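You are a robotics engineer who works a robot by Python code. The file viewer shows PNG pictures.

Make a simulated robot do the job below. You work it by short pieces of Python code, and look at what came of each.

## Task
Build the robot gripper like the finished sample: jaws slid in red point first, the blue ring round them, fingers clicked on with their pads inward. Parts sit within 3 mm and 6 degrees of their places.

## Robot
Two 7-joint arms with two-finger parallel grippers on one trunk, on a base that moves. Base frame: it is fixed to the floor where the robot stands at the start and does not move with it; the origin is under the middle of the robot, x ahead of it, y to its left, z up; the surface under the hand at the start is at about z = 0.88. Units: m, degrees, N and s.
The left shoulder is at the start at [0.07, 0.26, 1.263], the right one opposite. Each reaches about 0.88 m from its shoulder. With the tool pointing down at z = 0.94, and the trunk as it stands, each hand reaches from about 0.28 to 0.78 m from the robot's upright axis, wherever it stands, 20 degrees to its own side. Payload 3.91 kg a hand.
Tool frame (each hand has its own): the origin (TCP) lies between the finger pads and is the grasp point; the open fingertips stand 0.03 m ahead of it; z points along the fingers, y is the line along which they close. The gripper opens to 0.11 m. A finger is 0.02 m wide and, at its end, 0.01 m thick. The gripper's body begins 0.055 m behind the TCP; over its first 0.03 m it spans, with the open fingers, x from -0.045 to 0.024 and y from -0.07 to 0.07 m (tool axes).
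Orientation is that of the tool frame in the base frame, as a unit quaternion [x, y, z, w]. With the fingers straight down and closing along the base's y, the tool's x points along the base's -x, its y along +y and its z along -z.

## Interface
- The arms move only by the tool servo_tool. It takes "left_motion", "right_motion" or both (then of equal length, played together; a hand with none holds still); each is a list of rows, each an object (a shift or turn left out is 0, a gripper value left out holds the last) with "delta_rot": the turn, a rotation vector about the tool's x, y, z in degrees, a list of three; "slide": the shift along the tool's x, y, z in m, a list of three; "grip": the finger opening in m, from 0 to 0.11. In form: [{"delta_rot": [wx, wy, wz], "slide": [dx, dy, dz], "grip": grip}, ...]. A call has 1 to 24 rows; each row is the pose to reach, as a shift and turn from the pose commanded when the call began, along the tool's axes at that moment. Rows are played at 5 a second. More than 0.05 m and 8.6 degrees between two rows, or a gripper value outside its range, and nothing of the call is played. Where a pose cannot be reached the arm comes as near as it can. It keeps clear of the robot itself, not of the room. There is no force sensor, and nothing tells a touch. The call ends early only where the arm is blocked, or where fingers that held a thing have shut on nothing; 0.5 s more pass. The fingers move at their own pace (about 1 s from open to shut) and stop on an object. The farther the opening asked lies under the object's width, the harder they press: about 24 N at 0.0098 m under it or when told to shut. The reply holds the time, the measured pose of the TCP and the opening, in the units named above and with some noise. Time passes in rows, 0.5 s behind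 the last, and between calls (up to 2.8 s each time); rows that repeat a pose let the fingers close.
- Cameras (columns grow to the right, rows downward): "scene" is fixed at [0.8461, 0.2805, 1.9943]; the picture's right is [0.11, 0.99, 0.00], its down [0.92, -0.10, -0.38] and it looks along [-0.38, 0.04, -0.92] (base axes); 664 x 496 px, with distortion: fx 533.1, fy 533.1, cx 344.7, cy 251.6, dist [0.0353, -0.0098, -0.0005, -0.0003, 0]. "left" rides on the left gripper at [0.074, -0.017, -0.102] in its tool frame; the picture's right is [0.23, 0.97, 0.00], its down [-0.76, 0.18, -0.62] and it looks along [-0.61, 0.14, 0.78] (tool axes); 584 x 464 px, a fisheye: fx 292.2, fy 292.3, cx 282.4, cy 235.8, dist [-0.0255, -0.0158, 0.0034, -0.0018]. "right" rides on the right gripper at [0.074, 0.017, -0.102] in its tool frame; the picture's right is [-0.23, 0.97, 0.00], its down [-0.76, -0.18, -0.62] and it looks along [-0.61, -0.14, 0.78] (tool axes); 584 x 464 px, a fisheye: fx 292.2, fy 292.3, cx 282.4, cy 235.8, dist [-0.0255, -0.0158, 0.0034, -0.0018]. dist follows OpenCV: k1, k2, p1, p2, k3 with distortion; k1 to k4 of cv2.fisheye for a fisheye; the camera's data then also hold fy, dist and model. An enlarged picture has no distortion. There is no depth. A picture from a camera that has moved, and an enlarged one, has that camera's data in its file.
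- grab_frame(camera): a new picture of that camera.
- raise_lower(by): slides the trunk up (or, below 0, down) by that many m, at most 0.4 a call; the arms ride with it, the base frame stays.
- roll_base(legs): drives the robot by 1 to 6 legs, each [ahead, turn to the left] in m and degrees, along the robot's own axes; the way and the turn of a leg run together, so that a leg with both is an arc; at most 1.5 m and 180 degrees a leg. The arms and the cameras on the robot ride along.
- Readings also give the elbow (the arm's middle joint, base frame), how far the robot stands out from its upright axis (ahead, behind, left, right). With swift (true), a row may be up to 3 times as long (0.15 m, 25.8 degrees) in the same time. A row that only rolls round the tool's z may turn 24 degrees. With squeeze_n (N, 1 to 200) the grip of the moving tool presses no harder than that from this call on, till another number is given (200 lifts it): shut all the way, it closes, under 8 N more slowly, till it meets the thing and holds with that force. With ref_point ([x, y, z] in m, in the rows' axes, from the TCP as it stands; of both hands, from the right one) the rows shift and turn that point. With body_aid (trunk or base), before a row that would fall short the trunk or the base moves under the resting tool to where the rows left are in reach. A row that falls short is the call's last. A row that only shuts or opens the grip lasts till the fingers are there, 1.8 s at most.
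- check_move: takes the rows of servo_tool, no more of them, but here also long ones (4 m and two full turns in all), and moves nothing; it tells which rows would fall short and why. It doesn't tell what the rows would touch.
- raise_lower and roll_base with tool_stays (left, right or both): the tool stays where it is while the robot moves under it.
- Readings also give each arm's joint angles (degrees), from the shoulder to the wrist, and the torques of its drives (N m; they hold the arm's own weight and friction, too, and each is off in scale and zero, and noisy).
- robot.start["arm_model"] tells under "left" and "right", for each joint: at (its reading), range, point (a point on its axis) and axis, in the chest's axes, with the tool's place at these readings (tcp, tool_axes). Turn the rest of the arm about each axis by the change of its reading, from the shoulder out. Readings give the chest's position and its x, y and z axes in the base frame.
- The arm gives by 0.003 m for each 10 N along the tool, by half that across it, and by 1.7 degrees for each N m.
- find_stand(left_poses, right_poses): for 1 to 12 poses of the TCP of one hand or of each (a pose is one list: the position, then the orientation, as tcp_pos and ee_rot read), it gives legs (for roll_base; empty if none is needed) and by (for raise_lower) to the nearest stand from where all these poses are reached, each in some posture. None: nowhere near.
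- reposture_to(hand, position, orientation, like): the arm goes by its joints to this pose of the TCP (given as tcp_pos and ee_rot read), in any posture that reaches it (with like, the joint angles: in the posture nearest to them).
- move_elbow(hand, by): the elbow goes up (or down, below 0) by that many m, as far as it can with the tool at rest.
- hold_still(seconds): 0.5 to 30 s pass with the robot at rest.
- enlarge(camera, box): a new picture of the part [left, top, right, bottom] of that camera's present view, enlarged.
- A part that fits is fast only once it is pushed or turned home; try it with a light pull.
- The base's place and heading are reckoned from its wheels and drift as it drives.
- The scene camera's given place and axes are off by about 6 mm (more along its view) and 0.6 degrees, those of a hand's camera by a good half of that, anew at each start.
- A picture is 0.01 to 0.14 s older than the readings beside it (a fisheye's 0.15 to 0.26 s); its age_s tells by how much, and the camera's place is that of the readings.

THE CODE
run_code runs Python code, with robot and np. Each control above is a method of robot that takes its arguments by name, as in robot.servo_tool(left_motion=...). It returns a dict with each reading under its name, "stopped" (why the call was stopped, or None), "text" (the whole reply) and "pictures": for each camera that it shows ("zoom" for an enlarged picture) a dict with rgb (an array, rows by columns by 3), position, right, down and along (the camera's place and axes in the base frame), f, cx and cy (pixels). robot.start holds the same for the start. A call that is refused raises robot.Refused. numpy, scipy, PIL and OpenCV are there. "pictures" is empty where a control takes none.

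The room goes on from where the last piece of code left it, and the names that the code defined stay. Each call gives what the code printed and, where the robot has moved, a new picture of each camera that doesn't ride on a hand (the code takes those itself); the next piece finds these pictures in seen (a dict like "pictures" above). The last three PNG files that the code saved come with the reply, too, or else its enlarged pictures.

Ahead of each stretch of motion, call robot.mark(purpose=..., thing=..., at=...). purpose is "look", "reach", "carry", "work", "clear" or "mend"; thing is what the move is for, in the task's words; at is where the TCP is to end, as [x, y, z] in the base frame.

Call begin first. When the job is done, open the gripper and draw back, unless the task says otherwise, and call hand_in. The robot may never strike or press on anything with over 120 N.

Request:
begin()

```text
The code runs in /workdir/runs/start0.
t: 0.0
left_tcp_pos: [0.3964, 0.4248, 1.1619]
left_ee_rot: [0.0, 1.0, 0.0, 0.0]
left_width: 0.1097
left_joint angles: [-21.1, 130.4, 24.5, 124.1, -65.3, 28.8, 146.7]
left_joint torques: [15.63, 15.55, 6.47, -3.58, 0.04, 0.21, 0.08]
left_elbow: [0.1879, 0.541, 1.493]
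right_tcp_pos: [0.4561, 0.0042, 1.1963]
right_ee_rot: [0.001, 1.0, 0.0, -0.001]
right_width: 0.1102
right_joint angles: [127.9, -0.1, -103.6, 96.2, -71.8, 36.2, -172.5]
right_joint torques: [19.39, 4.18, 5.98, -3.87, -0.15, 0.26, 0.01]
right_elbow: [0.3725, -0.2282, 1.4885]
trunk travel left (down, up): [-0.773, 0.167]
robot x, y, heading: [0.002, 0.0006, -0.1]
stands out: [0.504, 0.284, 0.624, 0.323]
chest position: [0.001, 0.0008, 1.2621]
chest axes: [[1.0, 0.0, -0.0001], [0.0, 1.0, -0.0002], [0.0001, 0.0002, 1.0]]
at 0 s; pictures: scene
```

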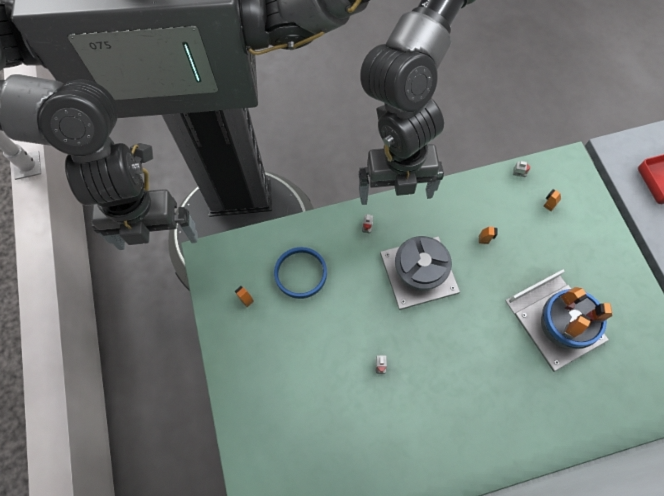

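```python
from PIL import Image
import os
print(os.getcwd())
print(robot.start.keys())
print(robot.start['arm_model'])
print({k:(v if k!='rgb' else v.shape) for k,v in robot.start['pictures']['scene'].items()})
def save(p,name):
    Image.fromarray(p['rgb']).save(name)
r=robot.enlarge(camera='scene',box=[370,220,480,320]); print(r['text']); p=r['pictures']['zoom']; print({k:(v if k!='rgb' else v.shape) for k,v in p.items()})
Z={}
Z['body']=p; save(p,'body.png')
r=robot.enlarge(camera='scene',box=[500,260,620,380]); p=r['pictures']['zoom']; Z['sample']=p; save(p,'sample.png')
r=robot.enlarge(camera='scene',box=[460,140,580,260]); p=r['pictures']['zoom']; Z['parts']=p; save(p,'parts.png')
```

```text
/workdir/runs/start0
dict_keys(['stopped', 'text', 't', 'left_tcp_pos', 'left_ee_rot', 'left_width', 'left_joint angles', 'left_joint torques', 'left_elbow', 'right_tcp_pos', 'right_ee_rot', 'right_width', 'right_joint angles', 'right_joint torques', 'right_elbow', 'trunk travel left (down, up)', 'robot x, y, heading', 'stands out', 'chest position', 'chest axes', 'pictures', 'arm_model'])
{'left': {'at': [-21.09, 130.36, 24.45, 124.06, -65.3, 28.79, 146.74], 'range': [[-66.0, 170.0], [-23.0, 147.0], [-147.0, 147.0], [2.0, 144.0], [-84.0, 84.0], [-115.0, 115.0], [-172.0, 172.0]], 'point': [[0.0698, 0.1875, 0.0001], [0.0698, 0.2599, 0.0001], [0.0963, 0.3464, 0.0687], [0.1878, 0.5399, 0.2278], [0.3654, 0.4042, 0.1578], [0.3966, 0.4247, 0.0899], [0.3966, 0.4248, 0.0349]], 'axis': [[0.0, -1.0, -0.0002], [0.9331, 0.0001, -0.3597], [-0.2329, -0.7619, -0.6044], [0.1367, 0.5897, -0.796], [-0.7323, -0.481, -0.4821], [-0.549, 0.8358, 0.0], [-0.0005, -0.0003, 1.0]], 'slides': [False, False, False, False, False, False, False], 'tcp': [0.3967, 0.4248, -0.1001], 'tool_axes': [[-1.0, -0.0008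, -0.0005], [-0.0008, 1.0, 0.0003], [0.0005, 0.0003, -1.0]]}, 'right': {'at': [127.9, -0.09, -103.61, 96.16, -71.82, 36.2, -172.46], 'range': [[-66.0, 170.0], [-23.0, 147.0], [-147.0, 147.0], [2.0, 144.0], [-84.0, 84.0], [-115.0, 115.0], [-172.0, 172.0]], 'point': [[0.0698, -0.1881, 0.0], [0.0698, -0.2604, 0.0], [0.1594, -0.2602, 0.0698], [0.3728, -0.2297, 0.2267], [0.411, -0.0022, 0.1867], [0.4564, 0.0038, 0.1242], [0.4564, 0.0039, 0.0692]], 'axis': [[0.0, -1.0, -0.0002], [0.6144, 0.0002, -0.789], [0.789, 0.0015, 0.6144], [-0.5974, 0.2352, 0.7667], [0.7998, 0.1058, 0.5908], [-0.1315, 0.9913, 0.0004], [0.0003, 0.0004, -1.0]], 'slides': [False, False, False, False, False, False, False], 'tcp': [0.4565, 0.0039, -0.0658], 'tool_axes': [[-1.0, -0.0002, -0.0003], [-0.0002, 1.0, 0.0004], [0.0003, 0.0004, -1.0]]}}
{'position': array([0.8461, 0.2805, 1.9943]), 'right': array([0.1093, 0.994 , 0.    ]), 'down': array([ 0.9189, -0.101 , -0.3814]), 'along': array([-0.3791,  0.0417, -0.9244]), 'f': 533.1, 'cx': 344.7, 'cy': 251.6, 'fy': 533.1, 'dist': array([ 0.0353, -0.0098, -0.0005, -0.0003,  0.    ]), 'model': 'radial', 'age_s': 0.095, 'rgb': (496, 664, 3)}
4.98 times; it has an f, cx and cy of its own
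{'position': array([0.8461, 0.2805, 1.9943]), 'right': array([0.1093, 0.994 , 0.    ]), 'down': array([ 0.9189, -0.101 , -0.3814]), 'along': array([-0.3791,  0.0417, -0.9244]), 'f': 2655.5, 'cx': -67.5, 'cy': 157.4, 'age_s': 0.095, 'rgb': (498, 664, 3)}
at 0 s; pictures: body.png, sample.png, parts.png
```

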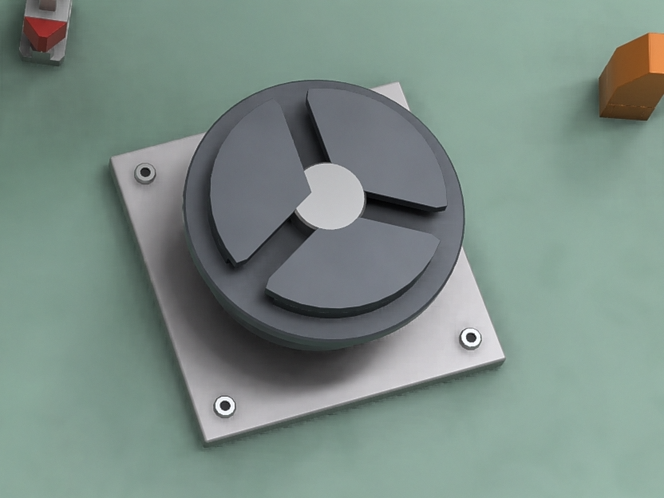

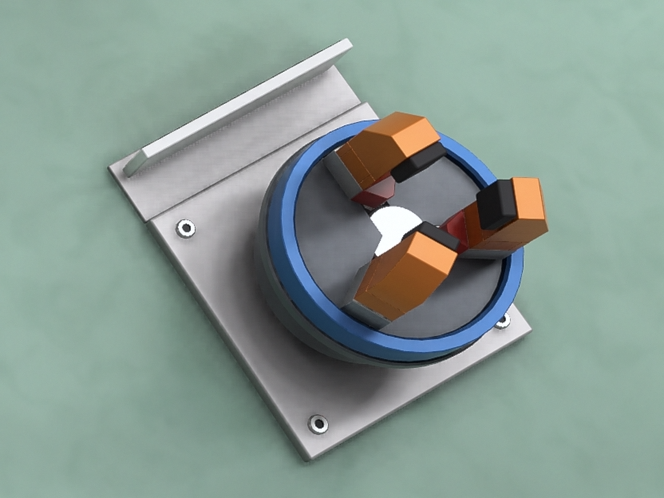

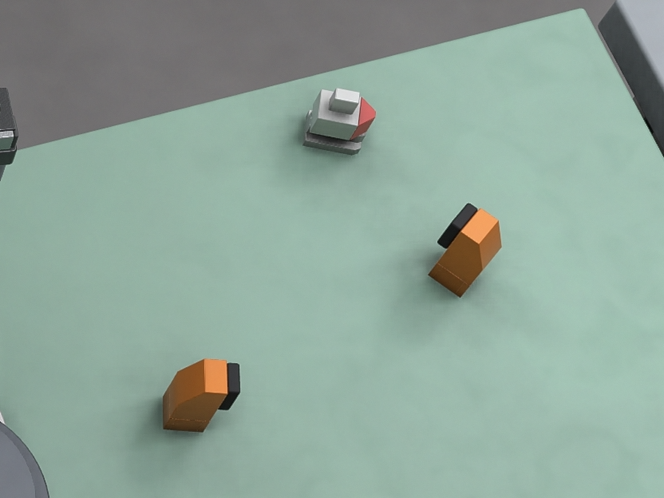

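```python
def zoom(cam,cx,cy,w,name=None):
    W,H=(664,496) if cam=='scene' else (584,464)
    h=w*H/W
    r=robot.enlarge(camera=cam,box=[cx-w/2,cy-h/2,cx+w/2,cy+h/2]); p=r['pictures']['zoom']
    if name: Z[name]=p; save(p,name+'.png')
    return p
def crop(p,cx,cy,w,h,s):
    im=Image.fromarray(p['rgb']).crop((int(cx-w/2),int(cy-h/2),int(cx+w/2),int(cy+h/2)))
    return im.resize((int(w*s),int(h*s)),Image.BICUBIC)
items={'j1':(368,224),'j2':(381,364),'j3':(522,168),'f1':(244,295),'f2':(487,235),'f3':(553,200)}
ims=[]
for k,(x,y) in items.items():
    p=zoom('scene',x,y,110); Z[k]=p
    print(k,p['f'],p['cx'],p['cy'],p['rgb'].shape)
    ims.append(crop(p,332,248,200,200,2.5))
M=Image.new('RGB',(1500,500))
for i in range(3): M.paste(ims[i],(500*i,0))
M.save('jaws.png')
M=Image.new('RGB',(1500,500))
for i in range(3): M.paste(ims[i+3],(500*i,0))
M.save('fingers.png')
l=robot.grab_frame(camera='left')['pictures']['left']; rr=robot.grab_frame(camera='right')['pictures']['right']
print({k:(v if k!='rgb' else v.shape) for k,v in l.items()})
Z['L0']=l;Z['R0']=rr
Image.fromarray(np.hstack([l['rgb'],rr['rgb']])).save('hands.png')
```

```text
j1 3219.8 191.4 415.5 (498, 664, 3)
j2 3222.2 112.9 -429.3 (498, 664, 3)
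j3 3236.8 -739.1 753.9 (498, 664, 3)
f1 3229.5 940.3 -13.7 (498, 664, 3)
f2 3233.5 -528.5 349.5 (498, 664, 3)
f3 3240.0 -926.6 560.9 (498, 664, 3)
{'position': array([0.3229, 0.408 , 1.2637]), 'right': array([-0.2285,  0.9736, -0.0013]), 'down': array([0.7612, 0.1795, 0.6232]), 'along': array([ 0.6069,  0.1415, -0.7821]), 'f': 292.2, 'cx': 282.4, 'cy': 235.8, 'fy': 292.3, 'dist': array([-0.0255, -0.0158,  0.0034, -0.0018]), 'model': 'fisheye', 'age_s': 0.232, 'rgb': (464, 584, 3)}
at 0 s; pictures: jaws.png, fingers.png, hands.png
```

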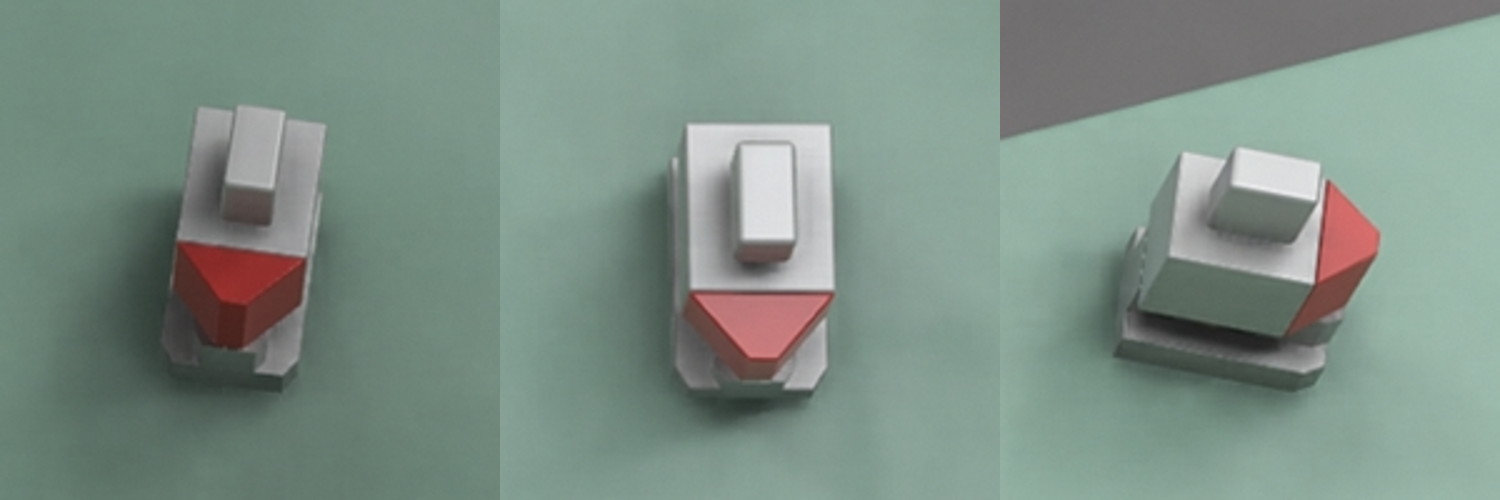

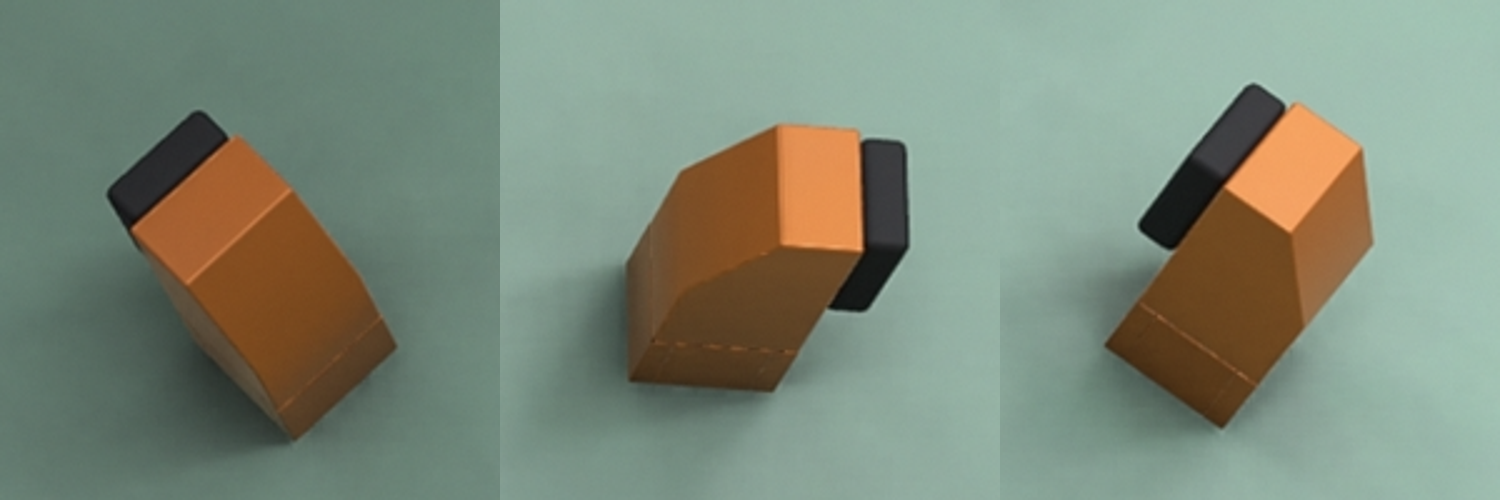

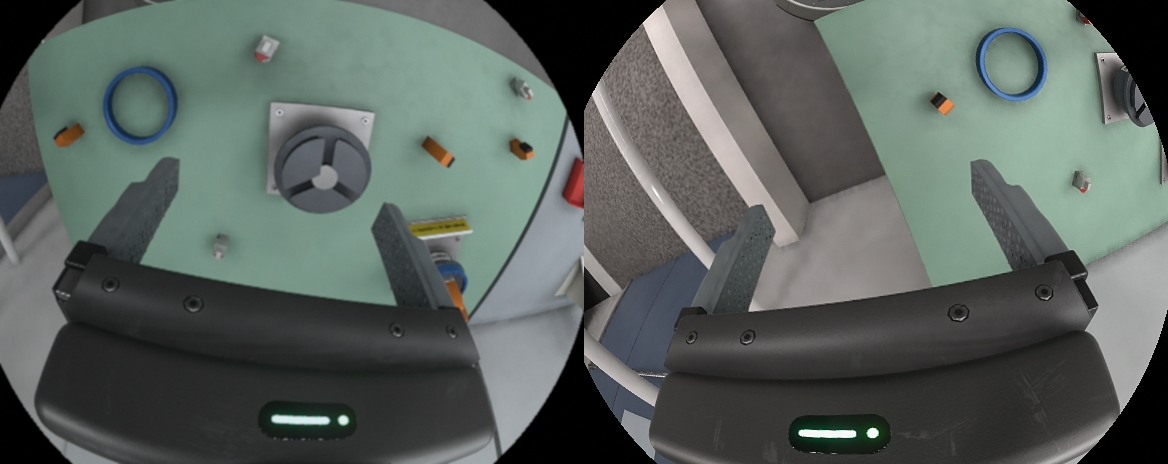

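```python
p=zoom('left',322,158,150,'Lbody'); print({k:(v if k!='rgb' else v.shape) for k,v in p.items()})
p=zoom('left',445,255,110,'Lsample')
p=zoom('left',266,48,98,'Lj1'); print({k:(v if k!='rgb' else v.shape) for k,v in p.items()})
```

```text
{'position': array([0.3229, 0.408 , 1.2637]), 'right': array([-0.2285,  0.9736, -0.0013]), 'down': array([0.7612, 0.1795, 0.6232]), 'along': array([ 0.6069,  0.1415, -0.7821]), 'f': 990.3, 'cx': 131.4, 'cy': 594.0, 'age_s': 0.232, 'rgb': (584, 584, 3)}
{'position': array([0.3229, 0.408 , 1.2637]), 'right': array([-0.2285,  0.9736, -0.0013]), 'down': array([0.7612, 0.1795, 0.6232]), 'along': array([ 0.6069,  0.1415, -0.7821]), 'f': 1216.2, 'cx': 386.0, 'cy': 1270.5, 'age_s': 0.232, 'rgb': (584, 584, 3)}
at 0 s; pictures: Lbody.png, Lsample.png, Lj1.png
```

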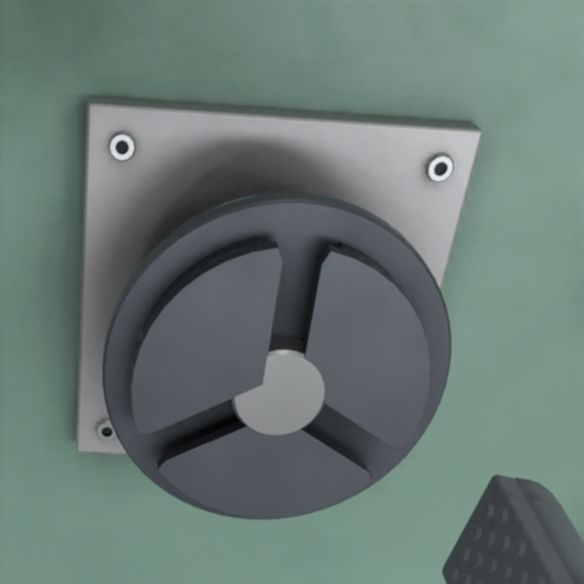

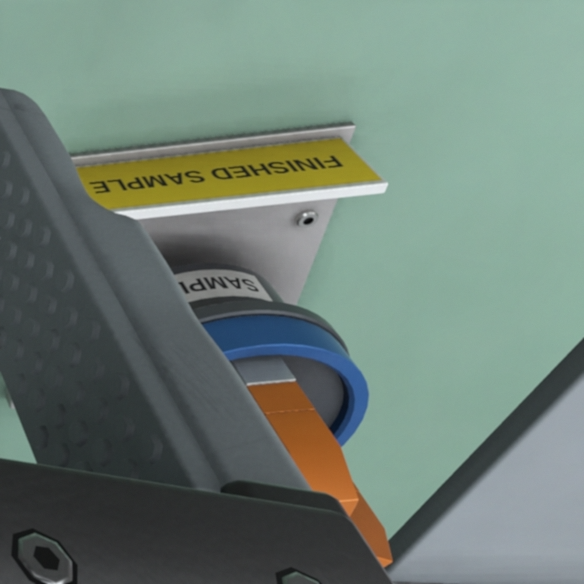

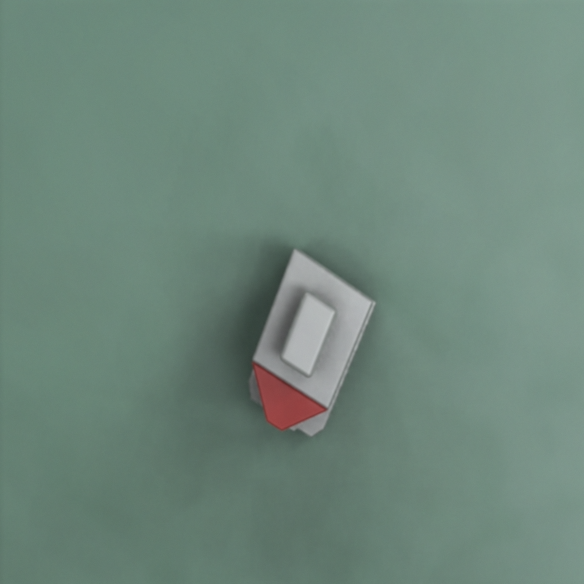

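```python
import cv2
from scipy.spatial.transform import Rotation as Rot
from scipy.optimize import least_squares
from PIL import ImageDraw
np.set_printoptions(precision=4,suppress=True,linewidth=150)
def camR(p):
    M=np.array([p['right'],p['down'],p['along']]).T
    u,s,vt=np.linalg.svd(M); return u@vt
def ray(p,uv):
    uv=np.array(uv,float).reshape(-1,2)
    K=np.array([[p['f'],0,p['cx']],[0,p.get('fy',p['f']),p['cy']],[0,0,1]])
    if p.get('model')=='fisheye': n=cv2.fisheye.undistortPoints(uv[:,None],K,np.array(p['dist']))[:,0]
    elif 'dist' in p: n=cv2.undistortPoints(uv[:,None],K,np.array(p['dist']))[:,0]
    else: n=(uv-[p['cx'],p['cy']])/p['f']
    d=np.c_[n,np.ones(len(n))]@camR(p).T
    return d/np.linalg.norm(d,axis=1)[:,None]
def proj(p,X):
    X=np.array(X,float).reshape(-1,3); c=(X-p['position'])@camR(p)
    K=np.array([[p['f'],0,p['cx']],[0,p.get('fy',p['f']),p['cy']],[0,0,1]])
    if p.get('model')=='fisheye': return cv2.fisheye.projectPoints(c[:,None],np.zeros(3),np.zeros(3),K,np.array(p['dist']))[0][:,0]
    if 'dist' in p: return cv2.projectPoints(c[:,None],np.zeros(3),np.zeros(3),K,np.array(p['dist']))[0][:,0]
    return c[:,:2]/c[:,2:]*p['f']+[p['cx'],p['cy']]
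def onz(p,uv,z):
    d=ray(p,uv); o=np.array(p['position']); return o+d*((z-o[2])/d[:,2])[:,None]
def tri(obs):
    A=np.zeros((3,3));b=np.zeros(3)
    for p,uv in obs:
        d=ray(p,uv)[0];M=np.eye(3)-np.outer(d,d);A+=M;b+=M@p['position']
    X=np.linalg.solve(A,b)
    return X,[np.round(np.linalg.norm(np.cross(X-p['position'],ray(p,uv)[0]))*1000,2) for p,uv in obs]
print(tri([(Z['body'],(145,172)),(Z['Lbody'],(121.5,147))]))
print(tri([(Z['body'],(225,405)),(Z['Lbody'],(106,432))]))
print(tri([(Z['body'],(110,158)),(Z['Lbody'],(88,104))]))
print(tri([(Z['body'],(398,82)),(Z['Lbody'],(481,131))]))
print(tri([(Z['body'],(331,196)),(Z['Lbody'],(279,394))]))
print(tri([(Z['j1'],(232+198/2.5,148+107/2.5)),(Z['Lj1'],(295,250))]))
print(tri([(Z['j1'],(232+305/2.5,148+258/2.5)),(Z['Lj1'],(328,408))]))
zoom('left',141,105,110,'Lring');zoom('left',68,135,98,'Lf1');zoom('left',221,245,98,'Lj2');zoom('left',437,151,98,'Lf2');zoom('left',521,149,98,'Lf3');zoom('left',523,89,98,'Lj3')
zoom('right',428,64,110,'Rring');zoom('right',358,103,98,'Rf1');zoom('right',498,181,98,'Rj2');zoom('right',534,90,98,'Rbody')
zoom('scene',300,272,110,'ring')
def mont(names,fn):
    ims=[Z[n]['rgb'] for n in names]; H=max(i.shape[0] for i in ims)
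    Image.fromarray(np.hstack([np.pad(i,((0,H-i.shape[0]),(0,0),(0,0))) for i in ims])).save(fn)
mont(['Lring','Rring','ring'],'m1.png');mont(['Lj2','Rj2','Lj3'],'m2.png');mont(['Lf1','Rf1','Rbody'],'m3.png')
```

```text
(array([0.414 , 0.4244, 0.8982]), [np.float64(1.08), np.float64(1.08)])
(array([0.5248, 0.4432, 0.898 ]), [np.float64(0.82), np.float64(0.82)])
(array([0.4041, 0.4103, 0.8942]), [np.float64(1.13), np.float64(1.13)])
(array([0.3815, 0.5446, 0.8955]), [np.float64(0.93), np.float64(0.93)])
(array([0.46  , 0.4898, 0.9666]), [np.float64(0.04), np.float64(0.04)])
(array([0.3186, 0.3848, 0.9149]), [np.float64(1.33), np.float64(1.33)])
(array([0.3448, 0.3975, 0.9147]), [np.float64(1.3), np.float64(1.3)])
at 0 s; pictures: m1.png, m2.png, m3.png
```

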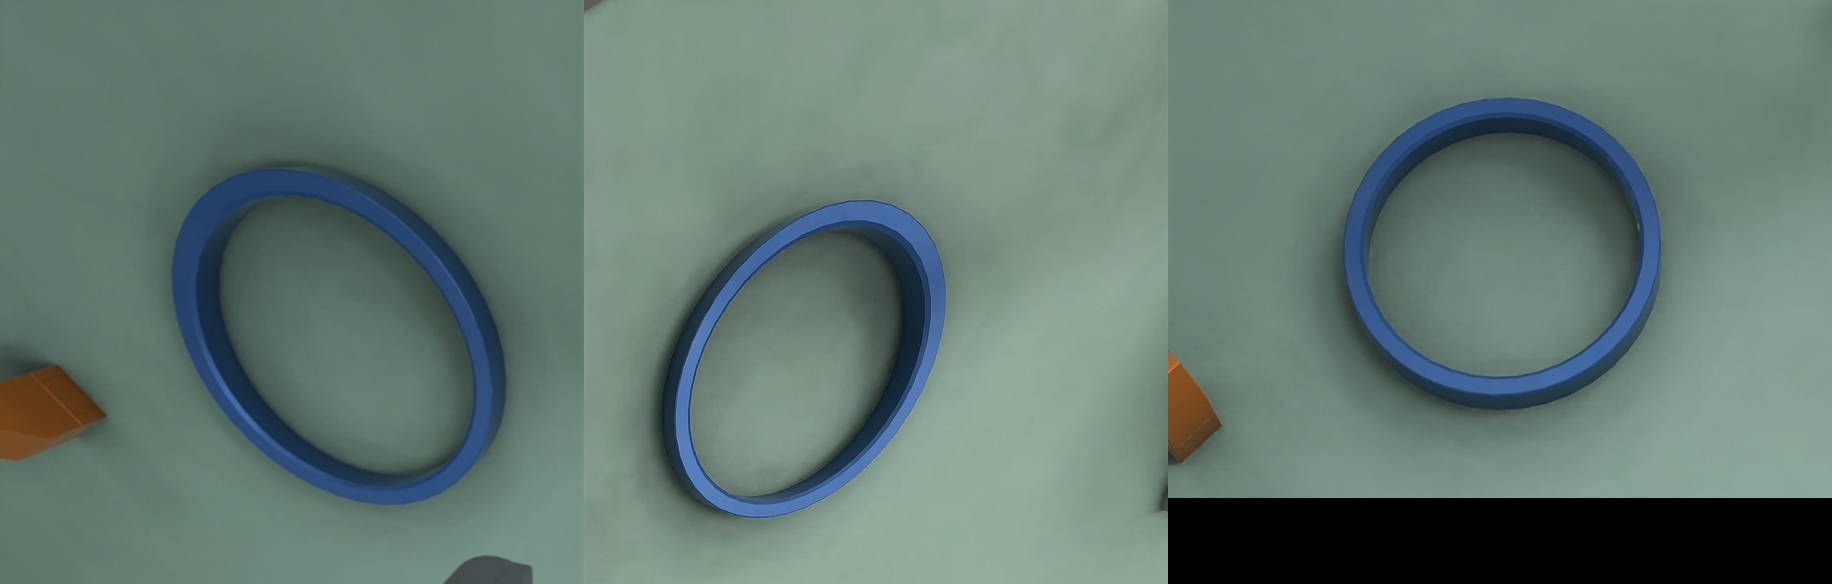

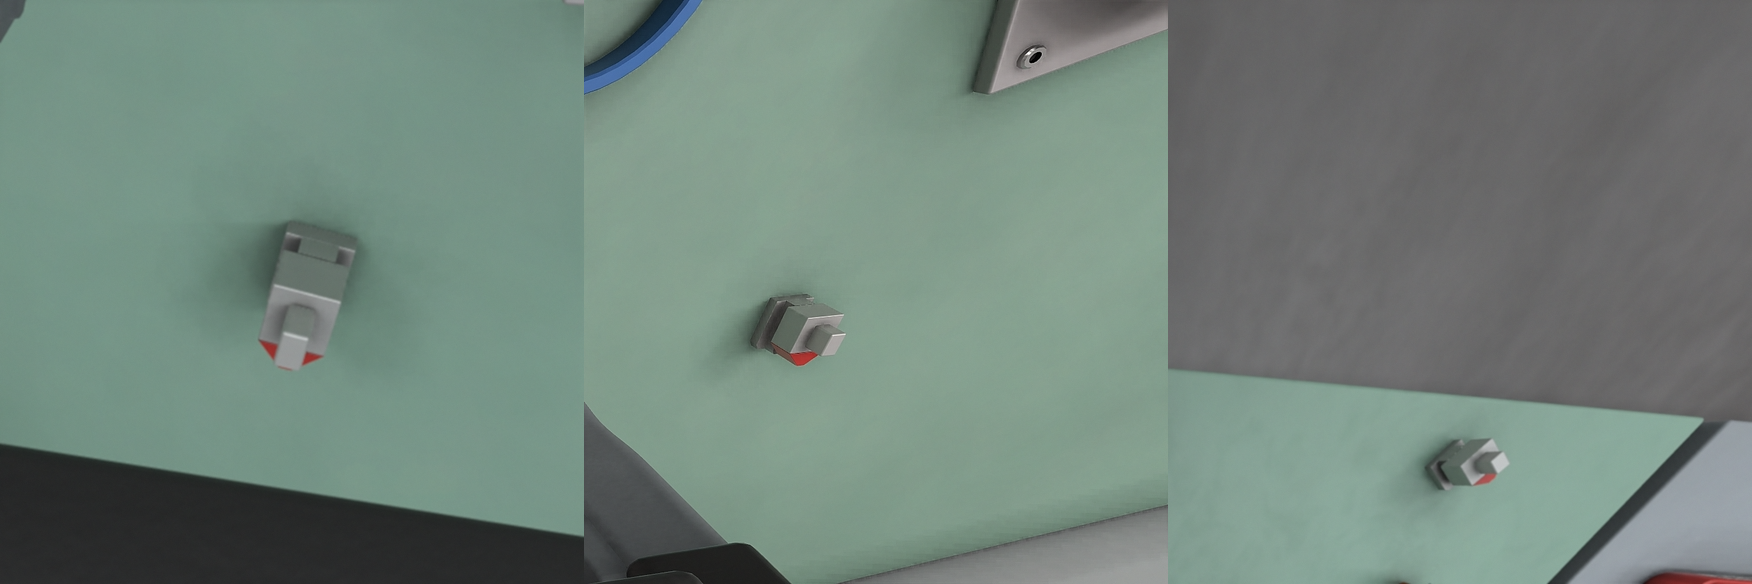

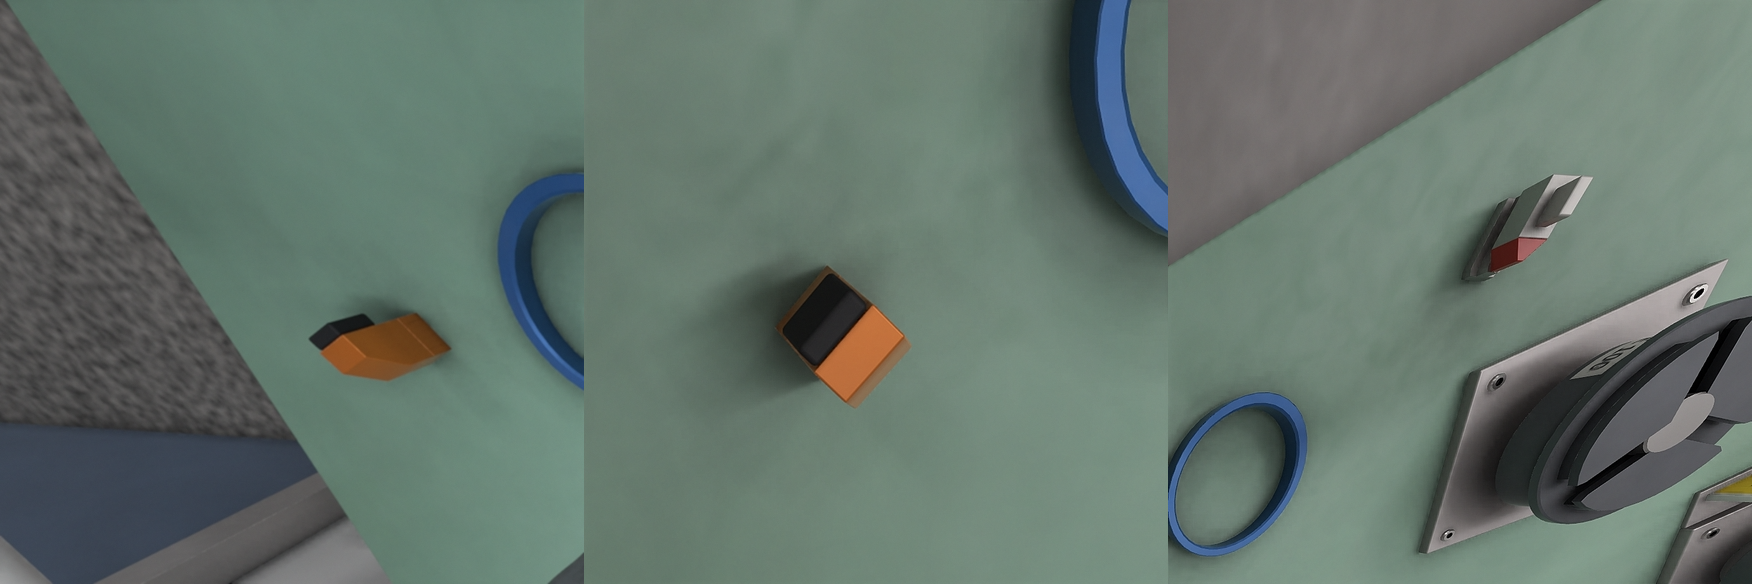

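```python
def virt(p,X,size,N=600,up=None):
    # re-aim an enlarged (pinhole) picture at X; size = field width in m at X
    o=np.array(p['position']); a=np.array(X)-o; D=np.linalg.norm(a); a/=D
    R0=camR(p)
    dn=R0[:,1] if up is None else -np.array(up,float)
    r=np.cross(dn,a); r/=np.linalg.norm(r); d=np.cross(a,r)
    f=N*D/size
    q=dict(position=o,right=r,down=d,along=a,f=f,cx=N/2,cy=N/2)
    u,v=np.meshgrid(np.arange(N),np.arange(N))
    dirs=np.stack([(u-N/2)/f,(v-N/2)/f,np.ones_like(u,float)],-1).reshape(-1,3)@np.array([r,d,a])
    uv=proj(p,o+dirs).reshape(N,N,2).astype(np.float32)
    q['rgb']=cv2.remap(p['rgb'],uv[...,0],uv[...,1],cv2.INTER_CUBIC)
    q['R0']=p.get('R0',R0)
    for k in ('cam','shot'): q[k]=p.get(k)
    return q
SHOT={'n':0}
def look(cam,X,size,name,N=600,up=None,base=None):
    if base is None: base=robot.grab_frame(camera=cam)['pictures'][cam]
    H,W=base['rgb'].shape[:2]
    a=np.array(X)-base['position']; a/=np.linalg.norm(a)
    r=np.cross(base['down'],a); r/=np.linalg.norm(r); d=np.cross(a,r)
    t=np.linspace(0,2*np.pi,24)
    uv=proj(base,np.array(X)+size*0.52*(np.cos(t)[:,None]*r+np.sin(t)[:,None]*d))
    box=[max(0,uv[:,0].min()),max(0,uv[:,1].min()),min(W,uv[:,0].max()),min(H,uv[:,1].max())]
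    p=robot.enlarge(camera=cam,box=[int(round(b)) for b in box])['pictures']['zoom']
    p['cam']=cam;p['shot']=SHOT['n']
    Z[name+'_raw']=p
    q=virt(p,X,size,N,up); Z[name]=q
    return q
def grid(im,step=50):
    im=Image.fromarray(im.copy()); d=ImageDraw.Draw(im)
    for x in range(0,im.width,step):
        d.line([(x,0),(x,6)],fill='yellow'); 
        if x%100==0: d.text((x+2,6),str(x),fill='yellow')
    for y in range(0,im.height,step):
        d.line([(0,y),(6,y)],fill='yellow'); 
        if y%100==0: d.text((8,y),str(y),fill='yellow')
    return np.array(im)
S0=robot.start['pictures']['scene']
P={}
for k,(x,y) in items.items():
    P[k]=onz(S0,(x,y),0.905 if k[0]=='j' else 0.915)[0]; print(k,P[k])
P['ring']=onz(S0,(300.5,272.5),0.895)[0]; print(P['ring'])
for k in ['j1','j2','j3']:
    for c in ['scene','left','right']:
        if k=='j3' and c=='right': continue
        look(c,P[k],0.07,f'{c[0]}0{k}'); print(k,c,Z[f'{c[0]}0{k}_raw']['f'])
mont(['s0j1','l0j1','r0j1'],'m1.png');mont(['s0j2','l0j2','r0j2'],'m2.png');mont(['s0j3','l0j3'],'m3.png')
```

```text
j1 [0.3381 0.3893 0.905 ]
j2 [0.6529 0.3759 0.905 ]
j3 [0.2336 0.7674 0.905 ]
f1 [0.479  0.1065 0.915 ]
f2 [0.3984 0.6466 0.915 ]
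f3 [0.3293 0.8128 0.915 ]
[0.434  0.2282 0.895 ]
j1 scene 8266.2
j1 left 1776.9
j1 right 585.4
j2 scene 7394.0
j2 left 2178.6
j2 right 2123.2
j3 scene 8266.2
j3 left 918.4
at 0 s; pictures: m1.png, m2.png, m3.png
```

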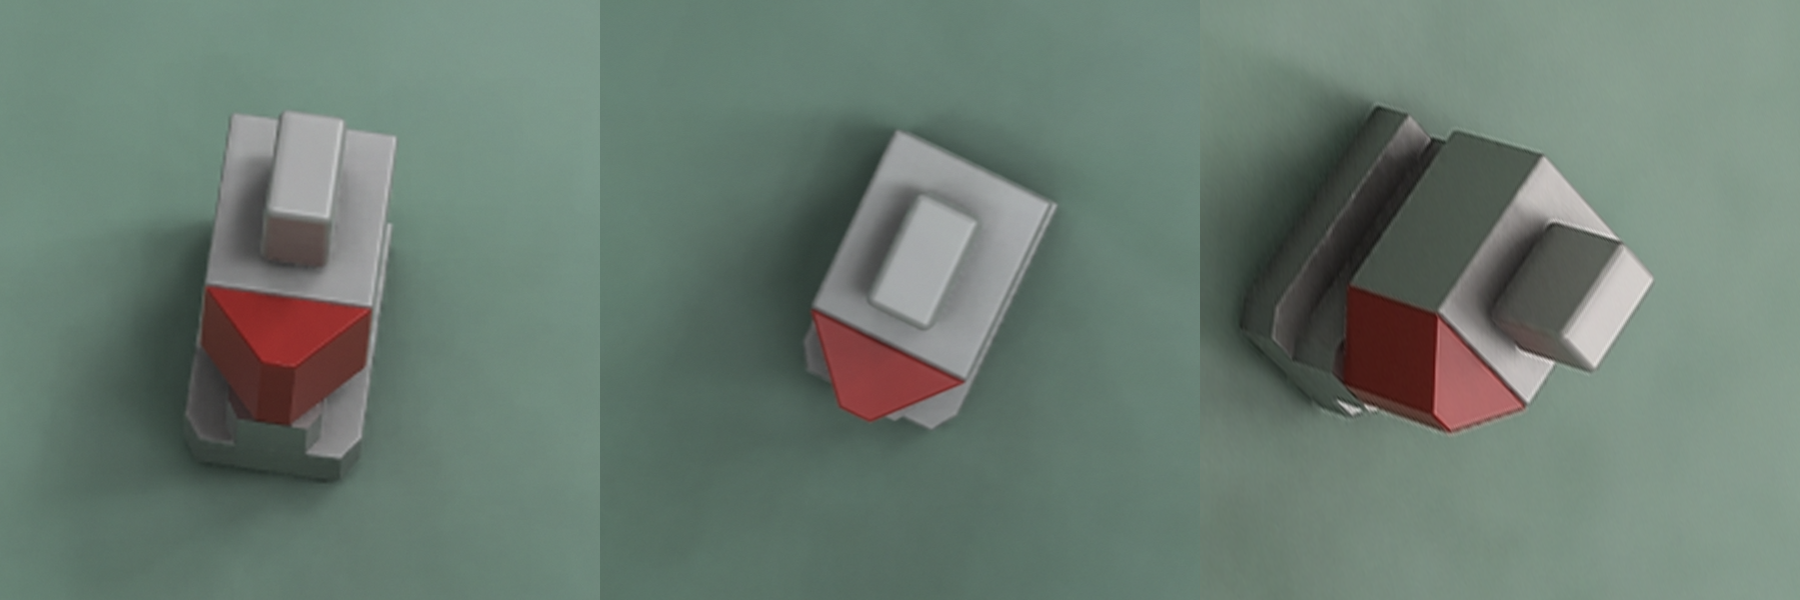

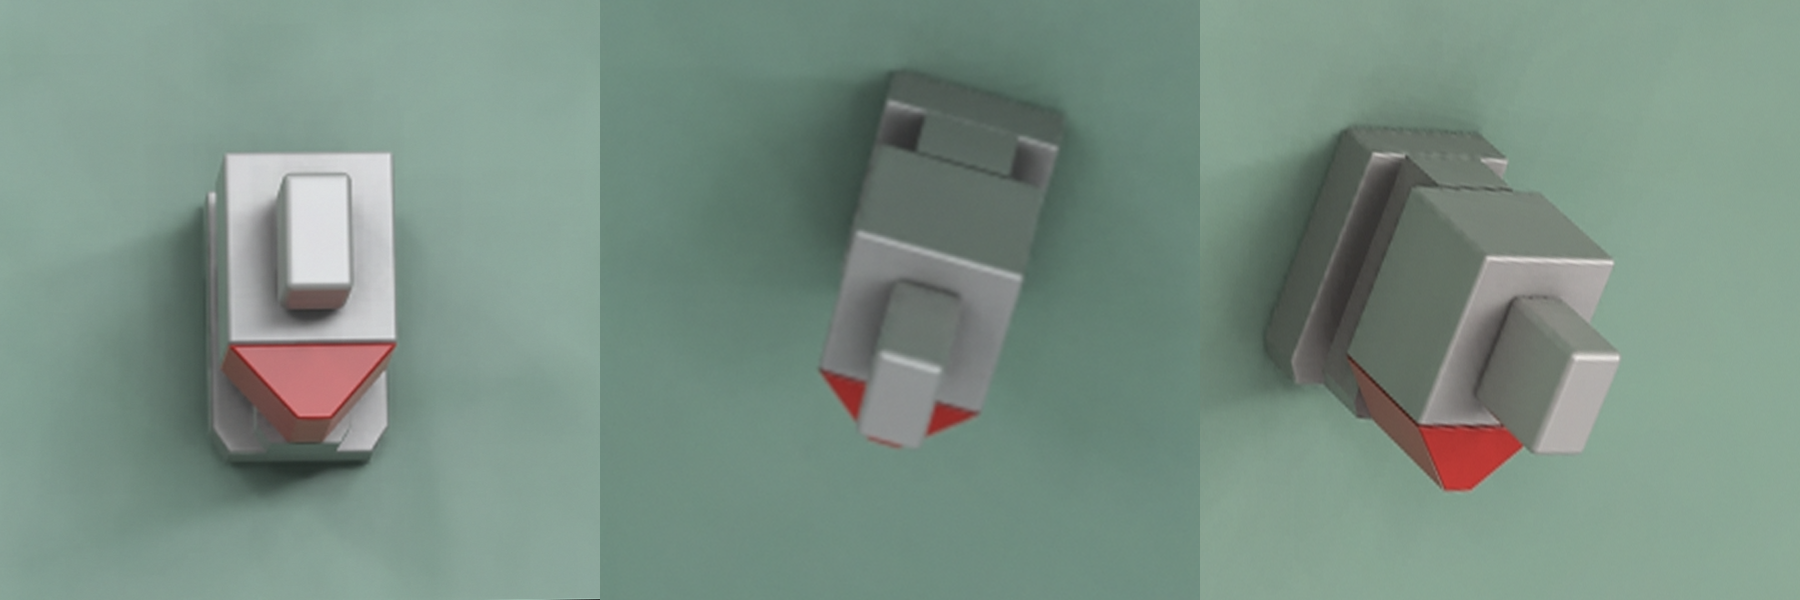

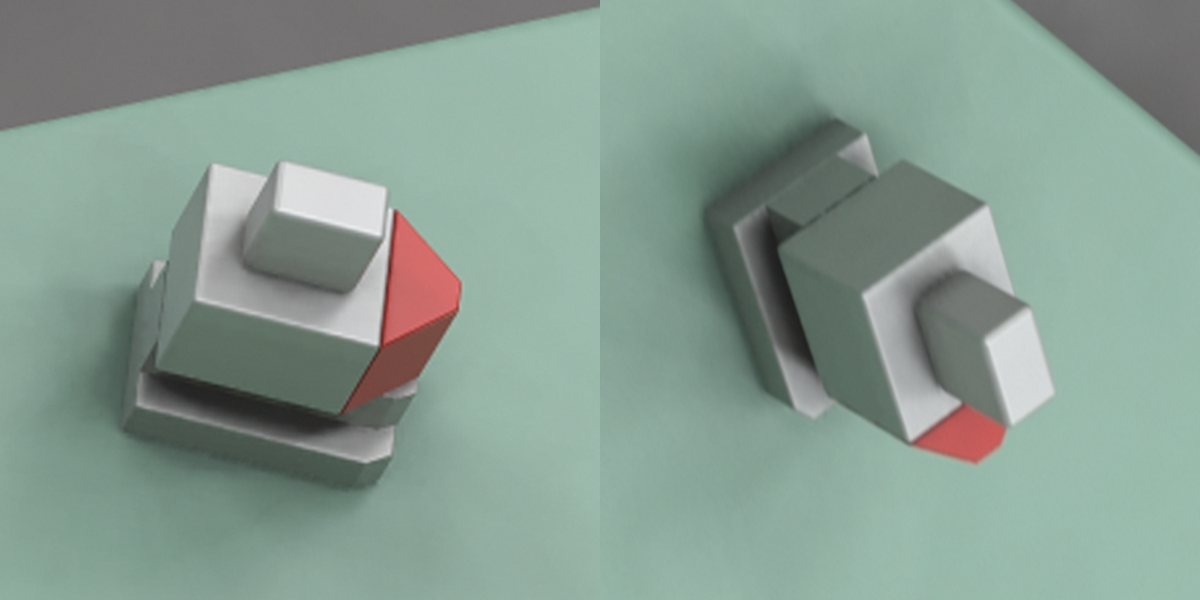

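```python
for k in ['f1','f2','f3']:
    for c in ['scene','left','right']:
        if k!='f1' and c=='right': continue
        look(c,P[k],0.08,f'{c[0]}0{k}')
mont(['s0f1','l0f1','r0f1'],'m1.png');mont(['s0f2','l0f2'],'m2.png');mont(['s0f3','l0f3'],'m3.png')
```

```text
at 0 s; pictures: m1.png, m2.png, m3.png
```

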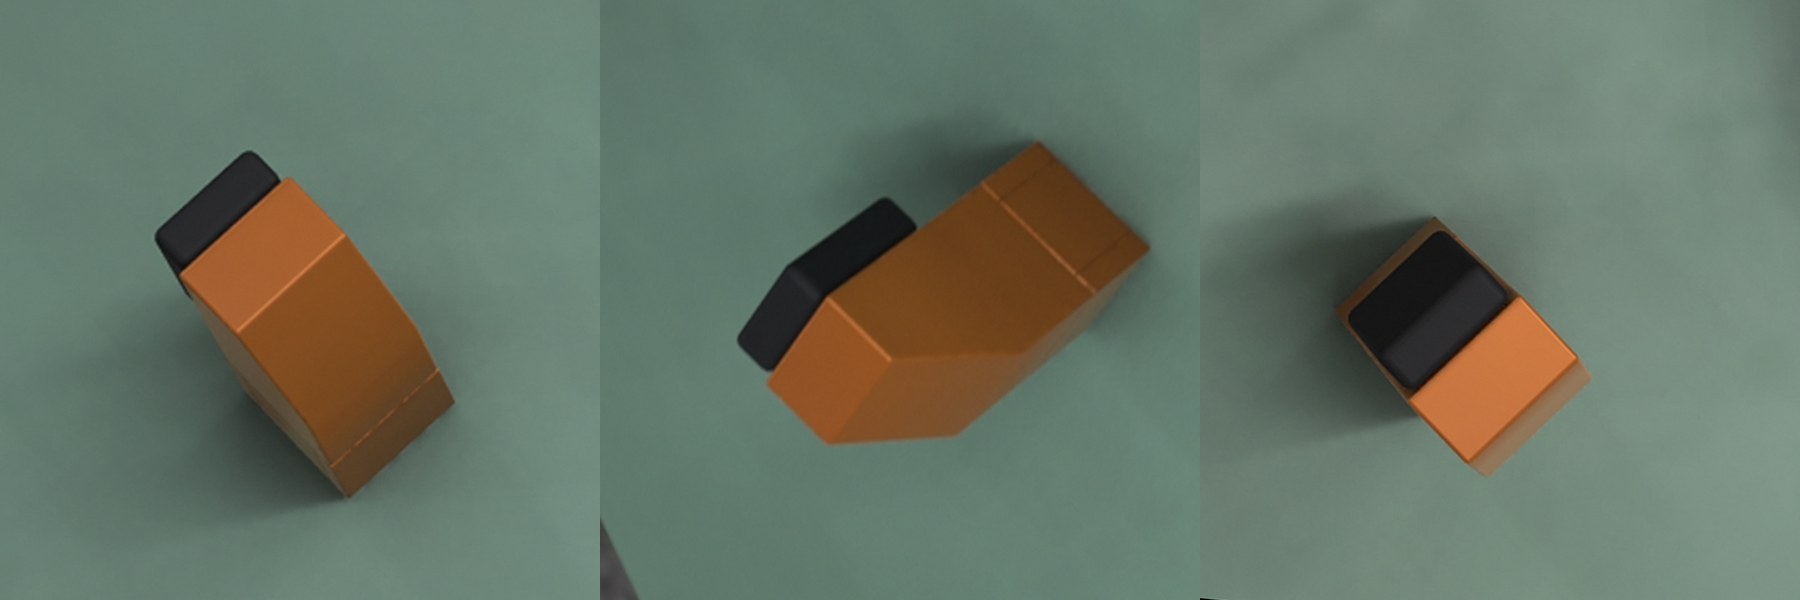

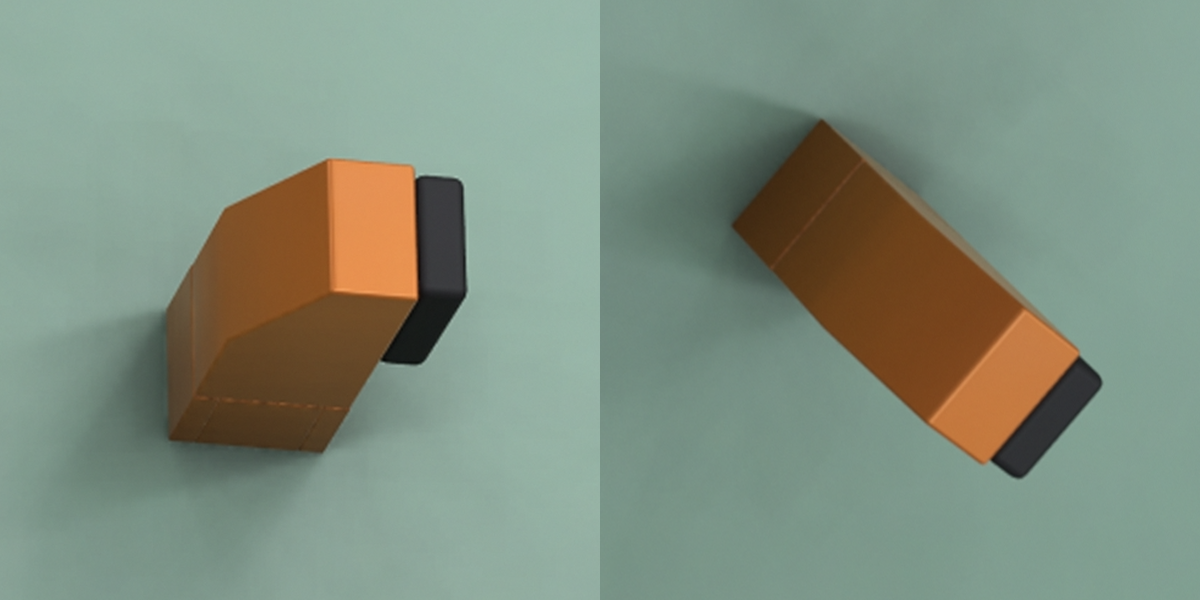

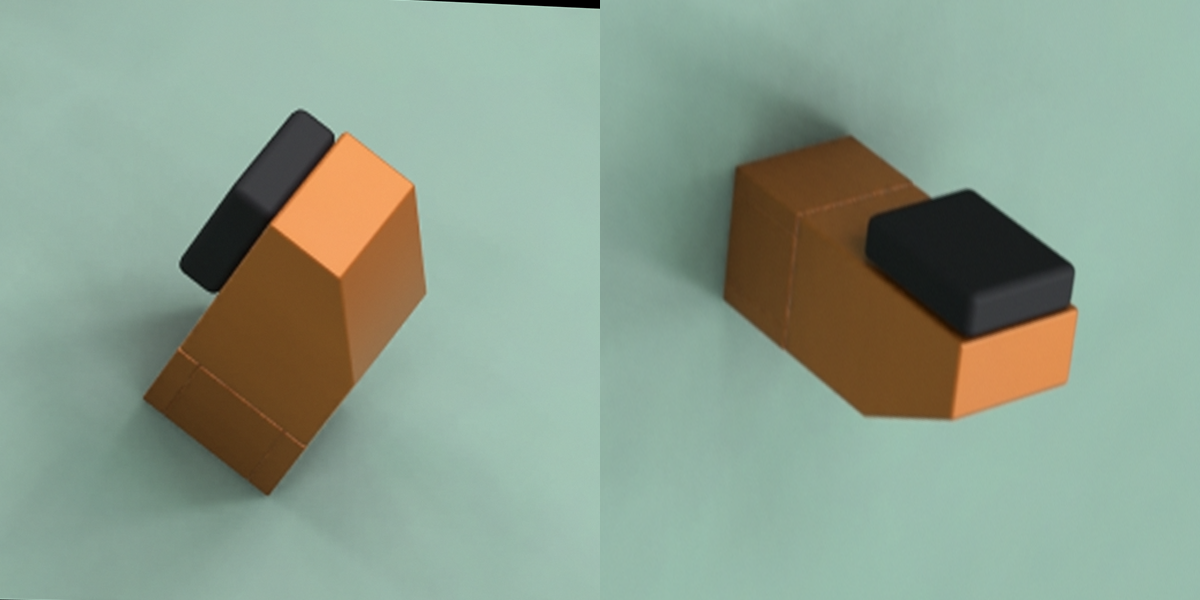

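```python
P['body']=np.array([0.46,0.49,0.955])
for c in ['scene','left','right']:
    look(c,P['body'],0.135,f'{c[0]}0body',N=1000); save(Z[f'{c[0]}0body'],f'{c}.png')
    look(c,P['ring'],0.14,f'{c[0]}0ring',N=1000)
    look(c,[0.46,0.49,0.9],0.22,f'{c[0]}0plate',N=1000)
```

```text
at 0 s; pictures: scene.png, left.png, right.png
```

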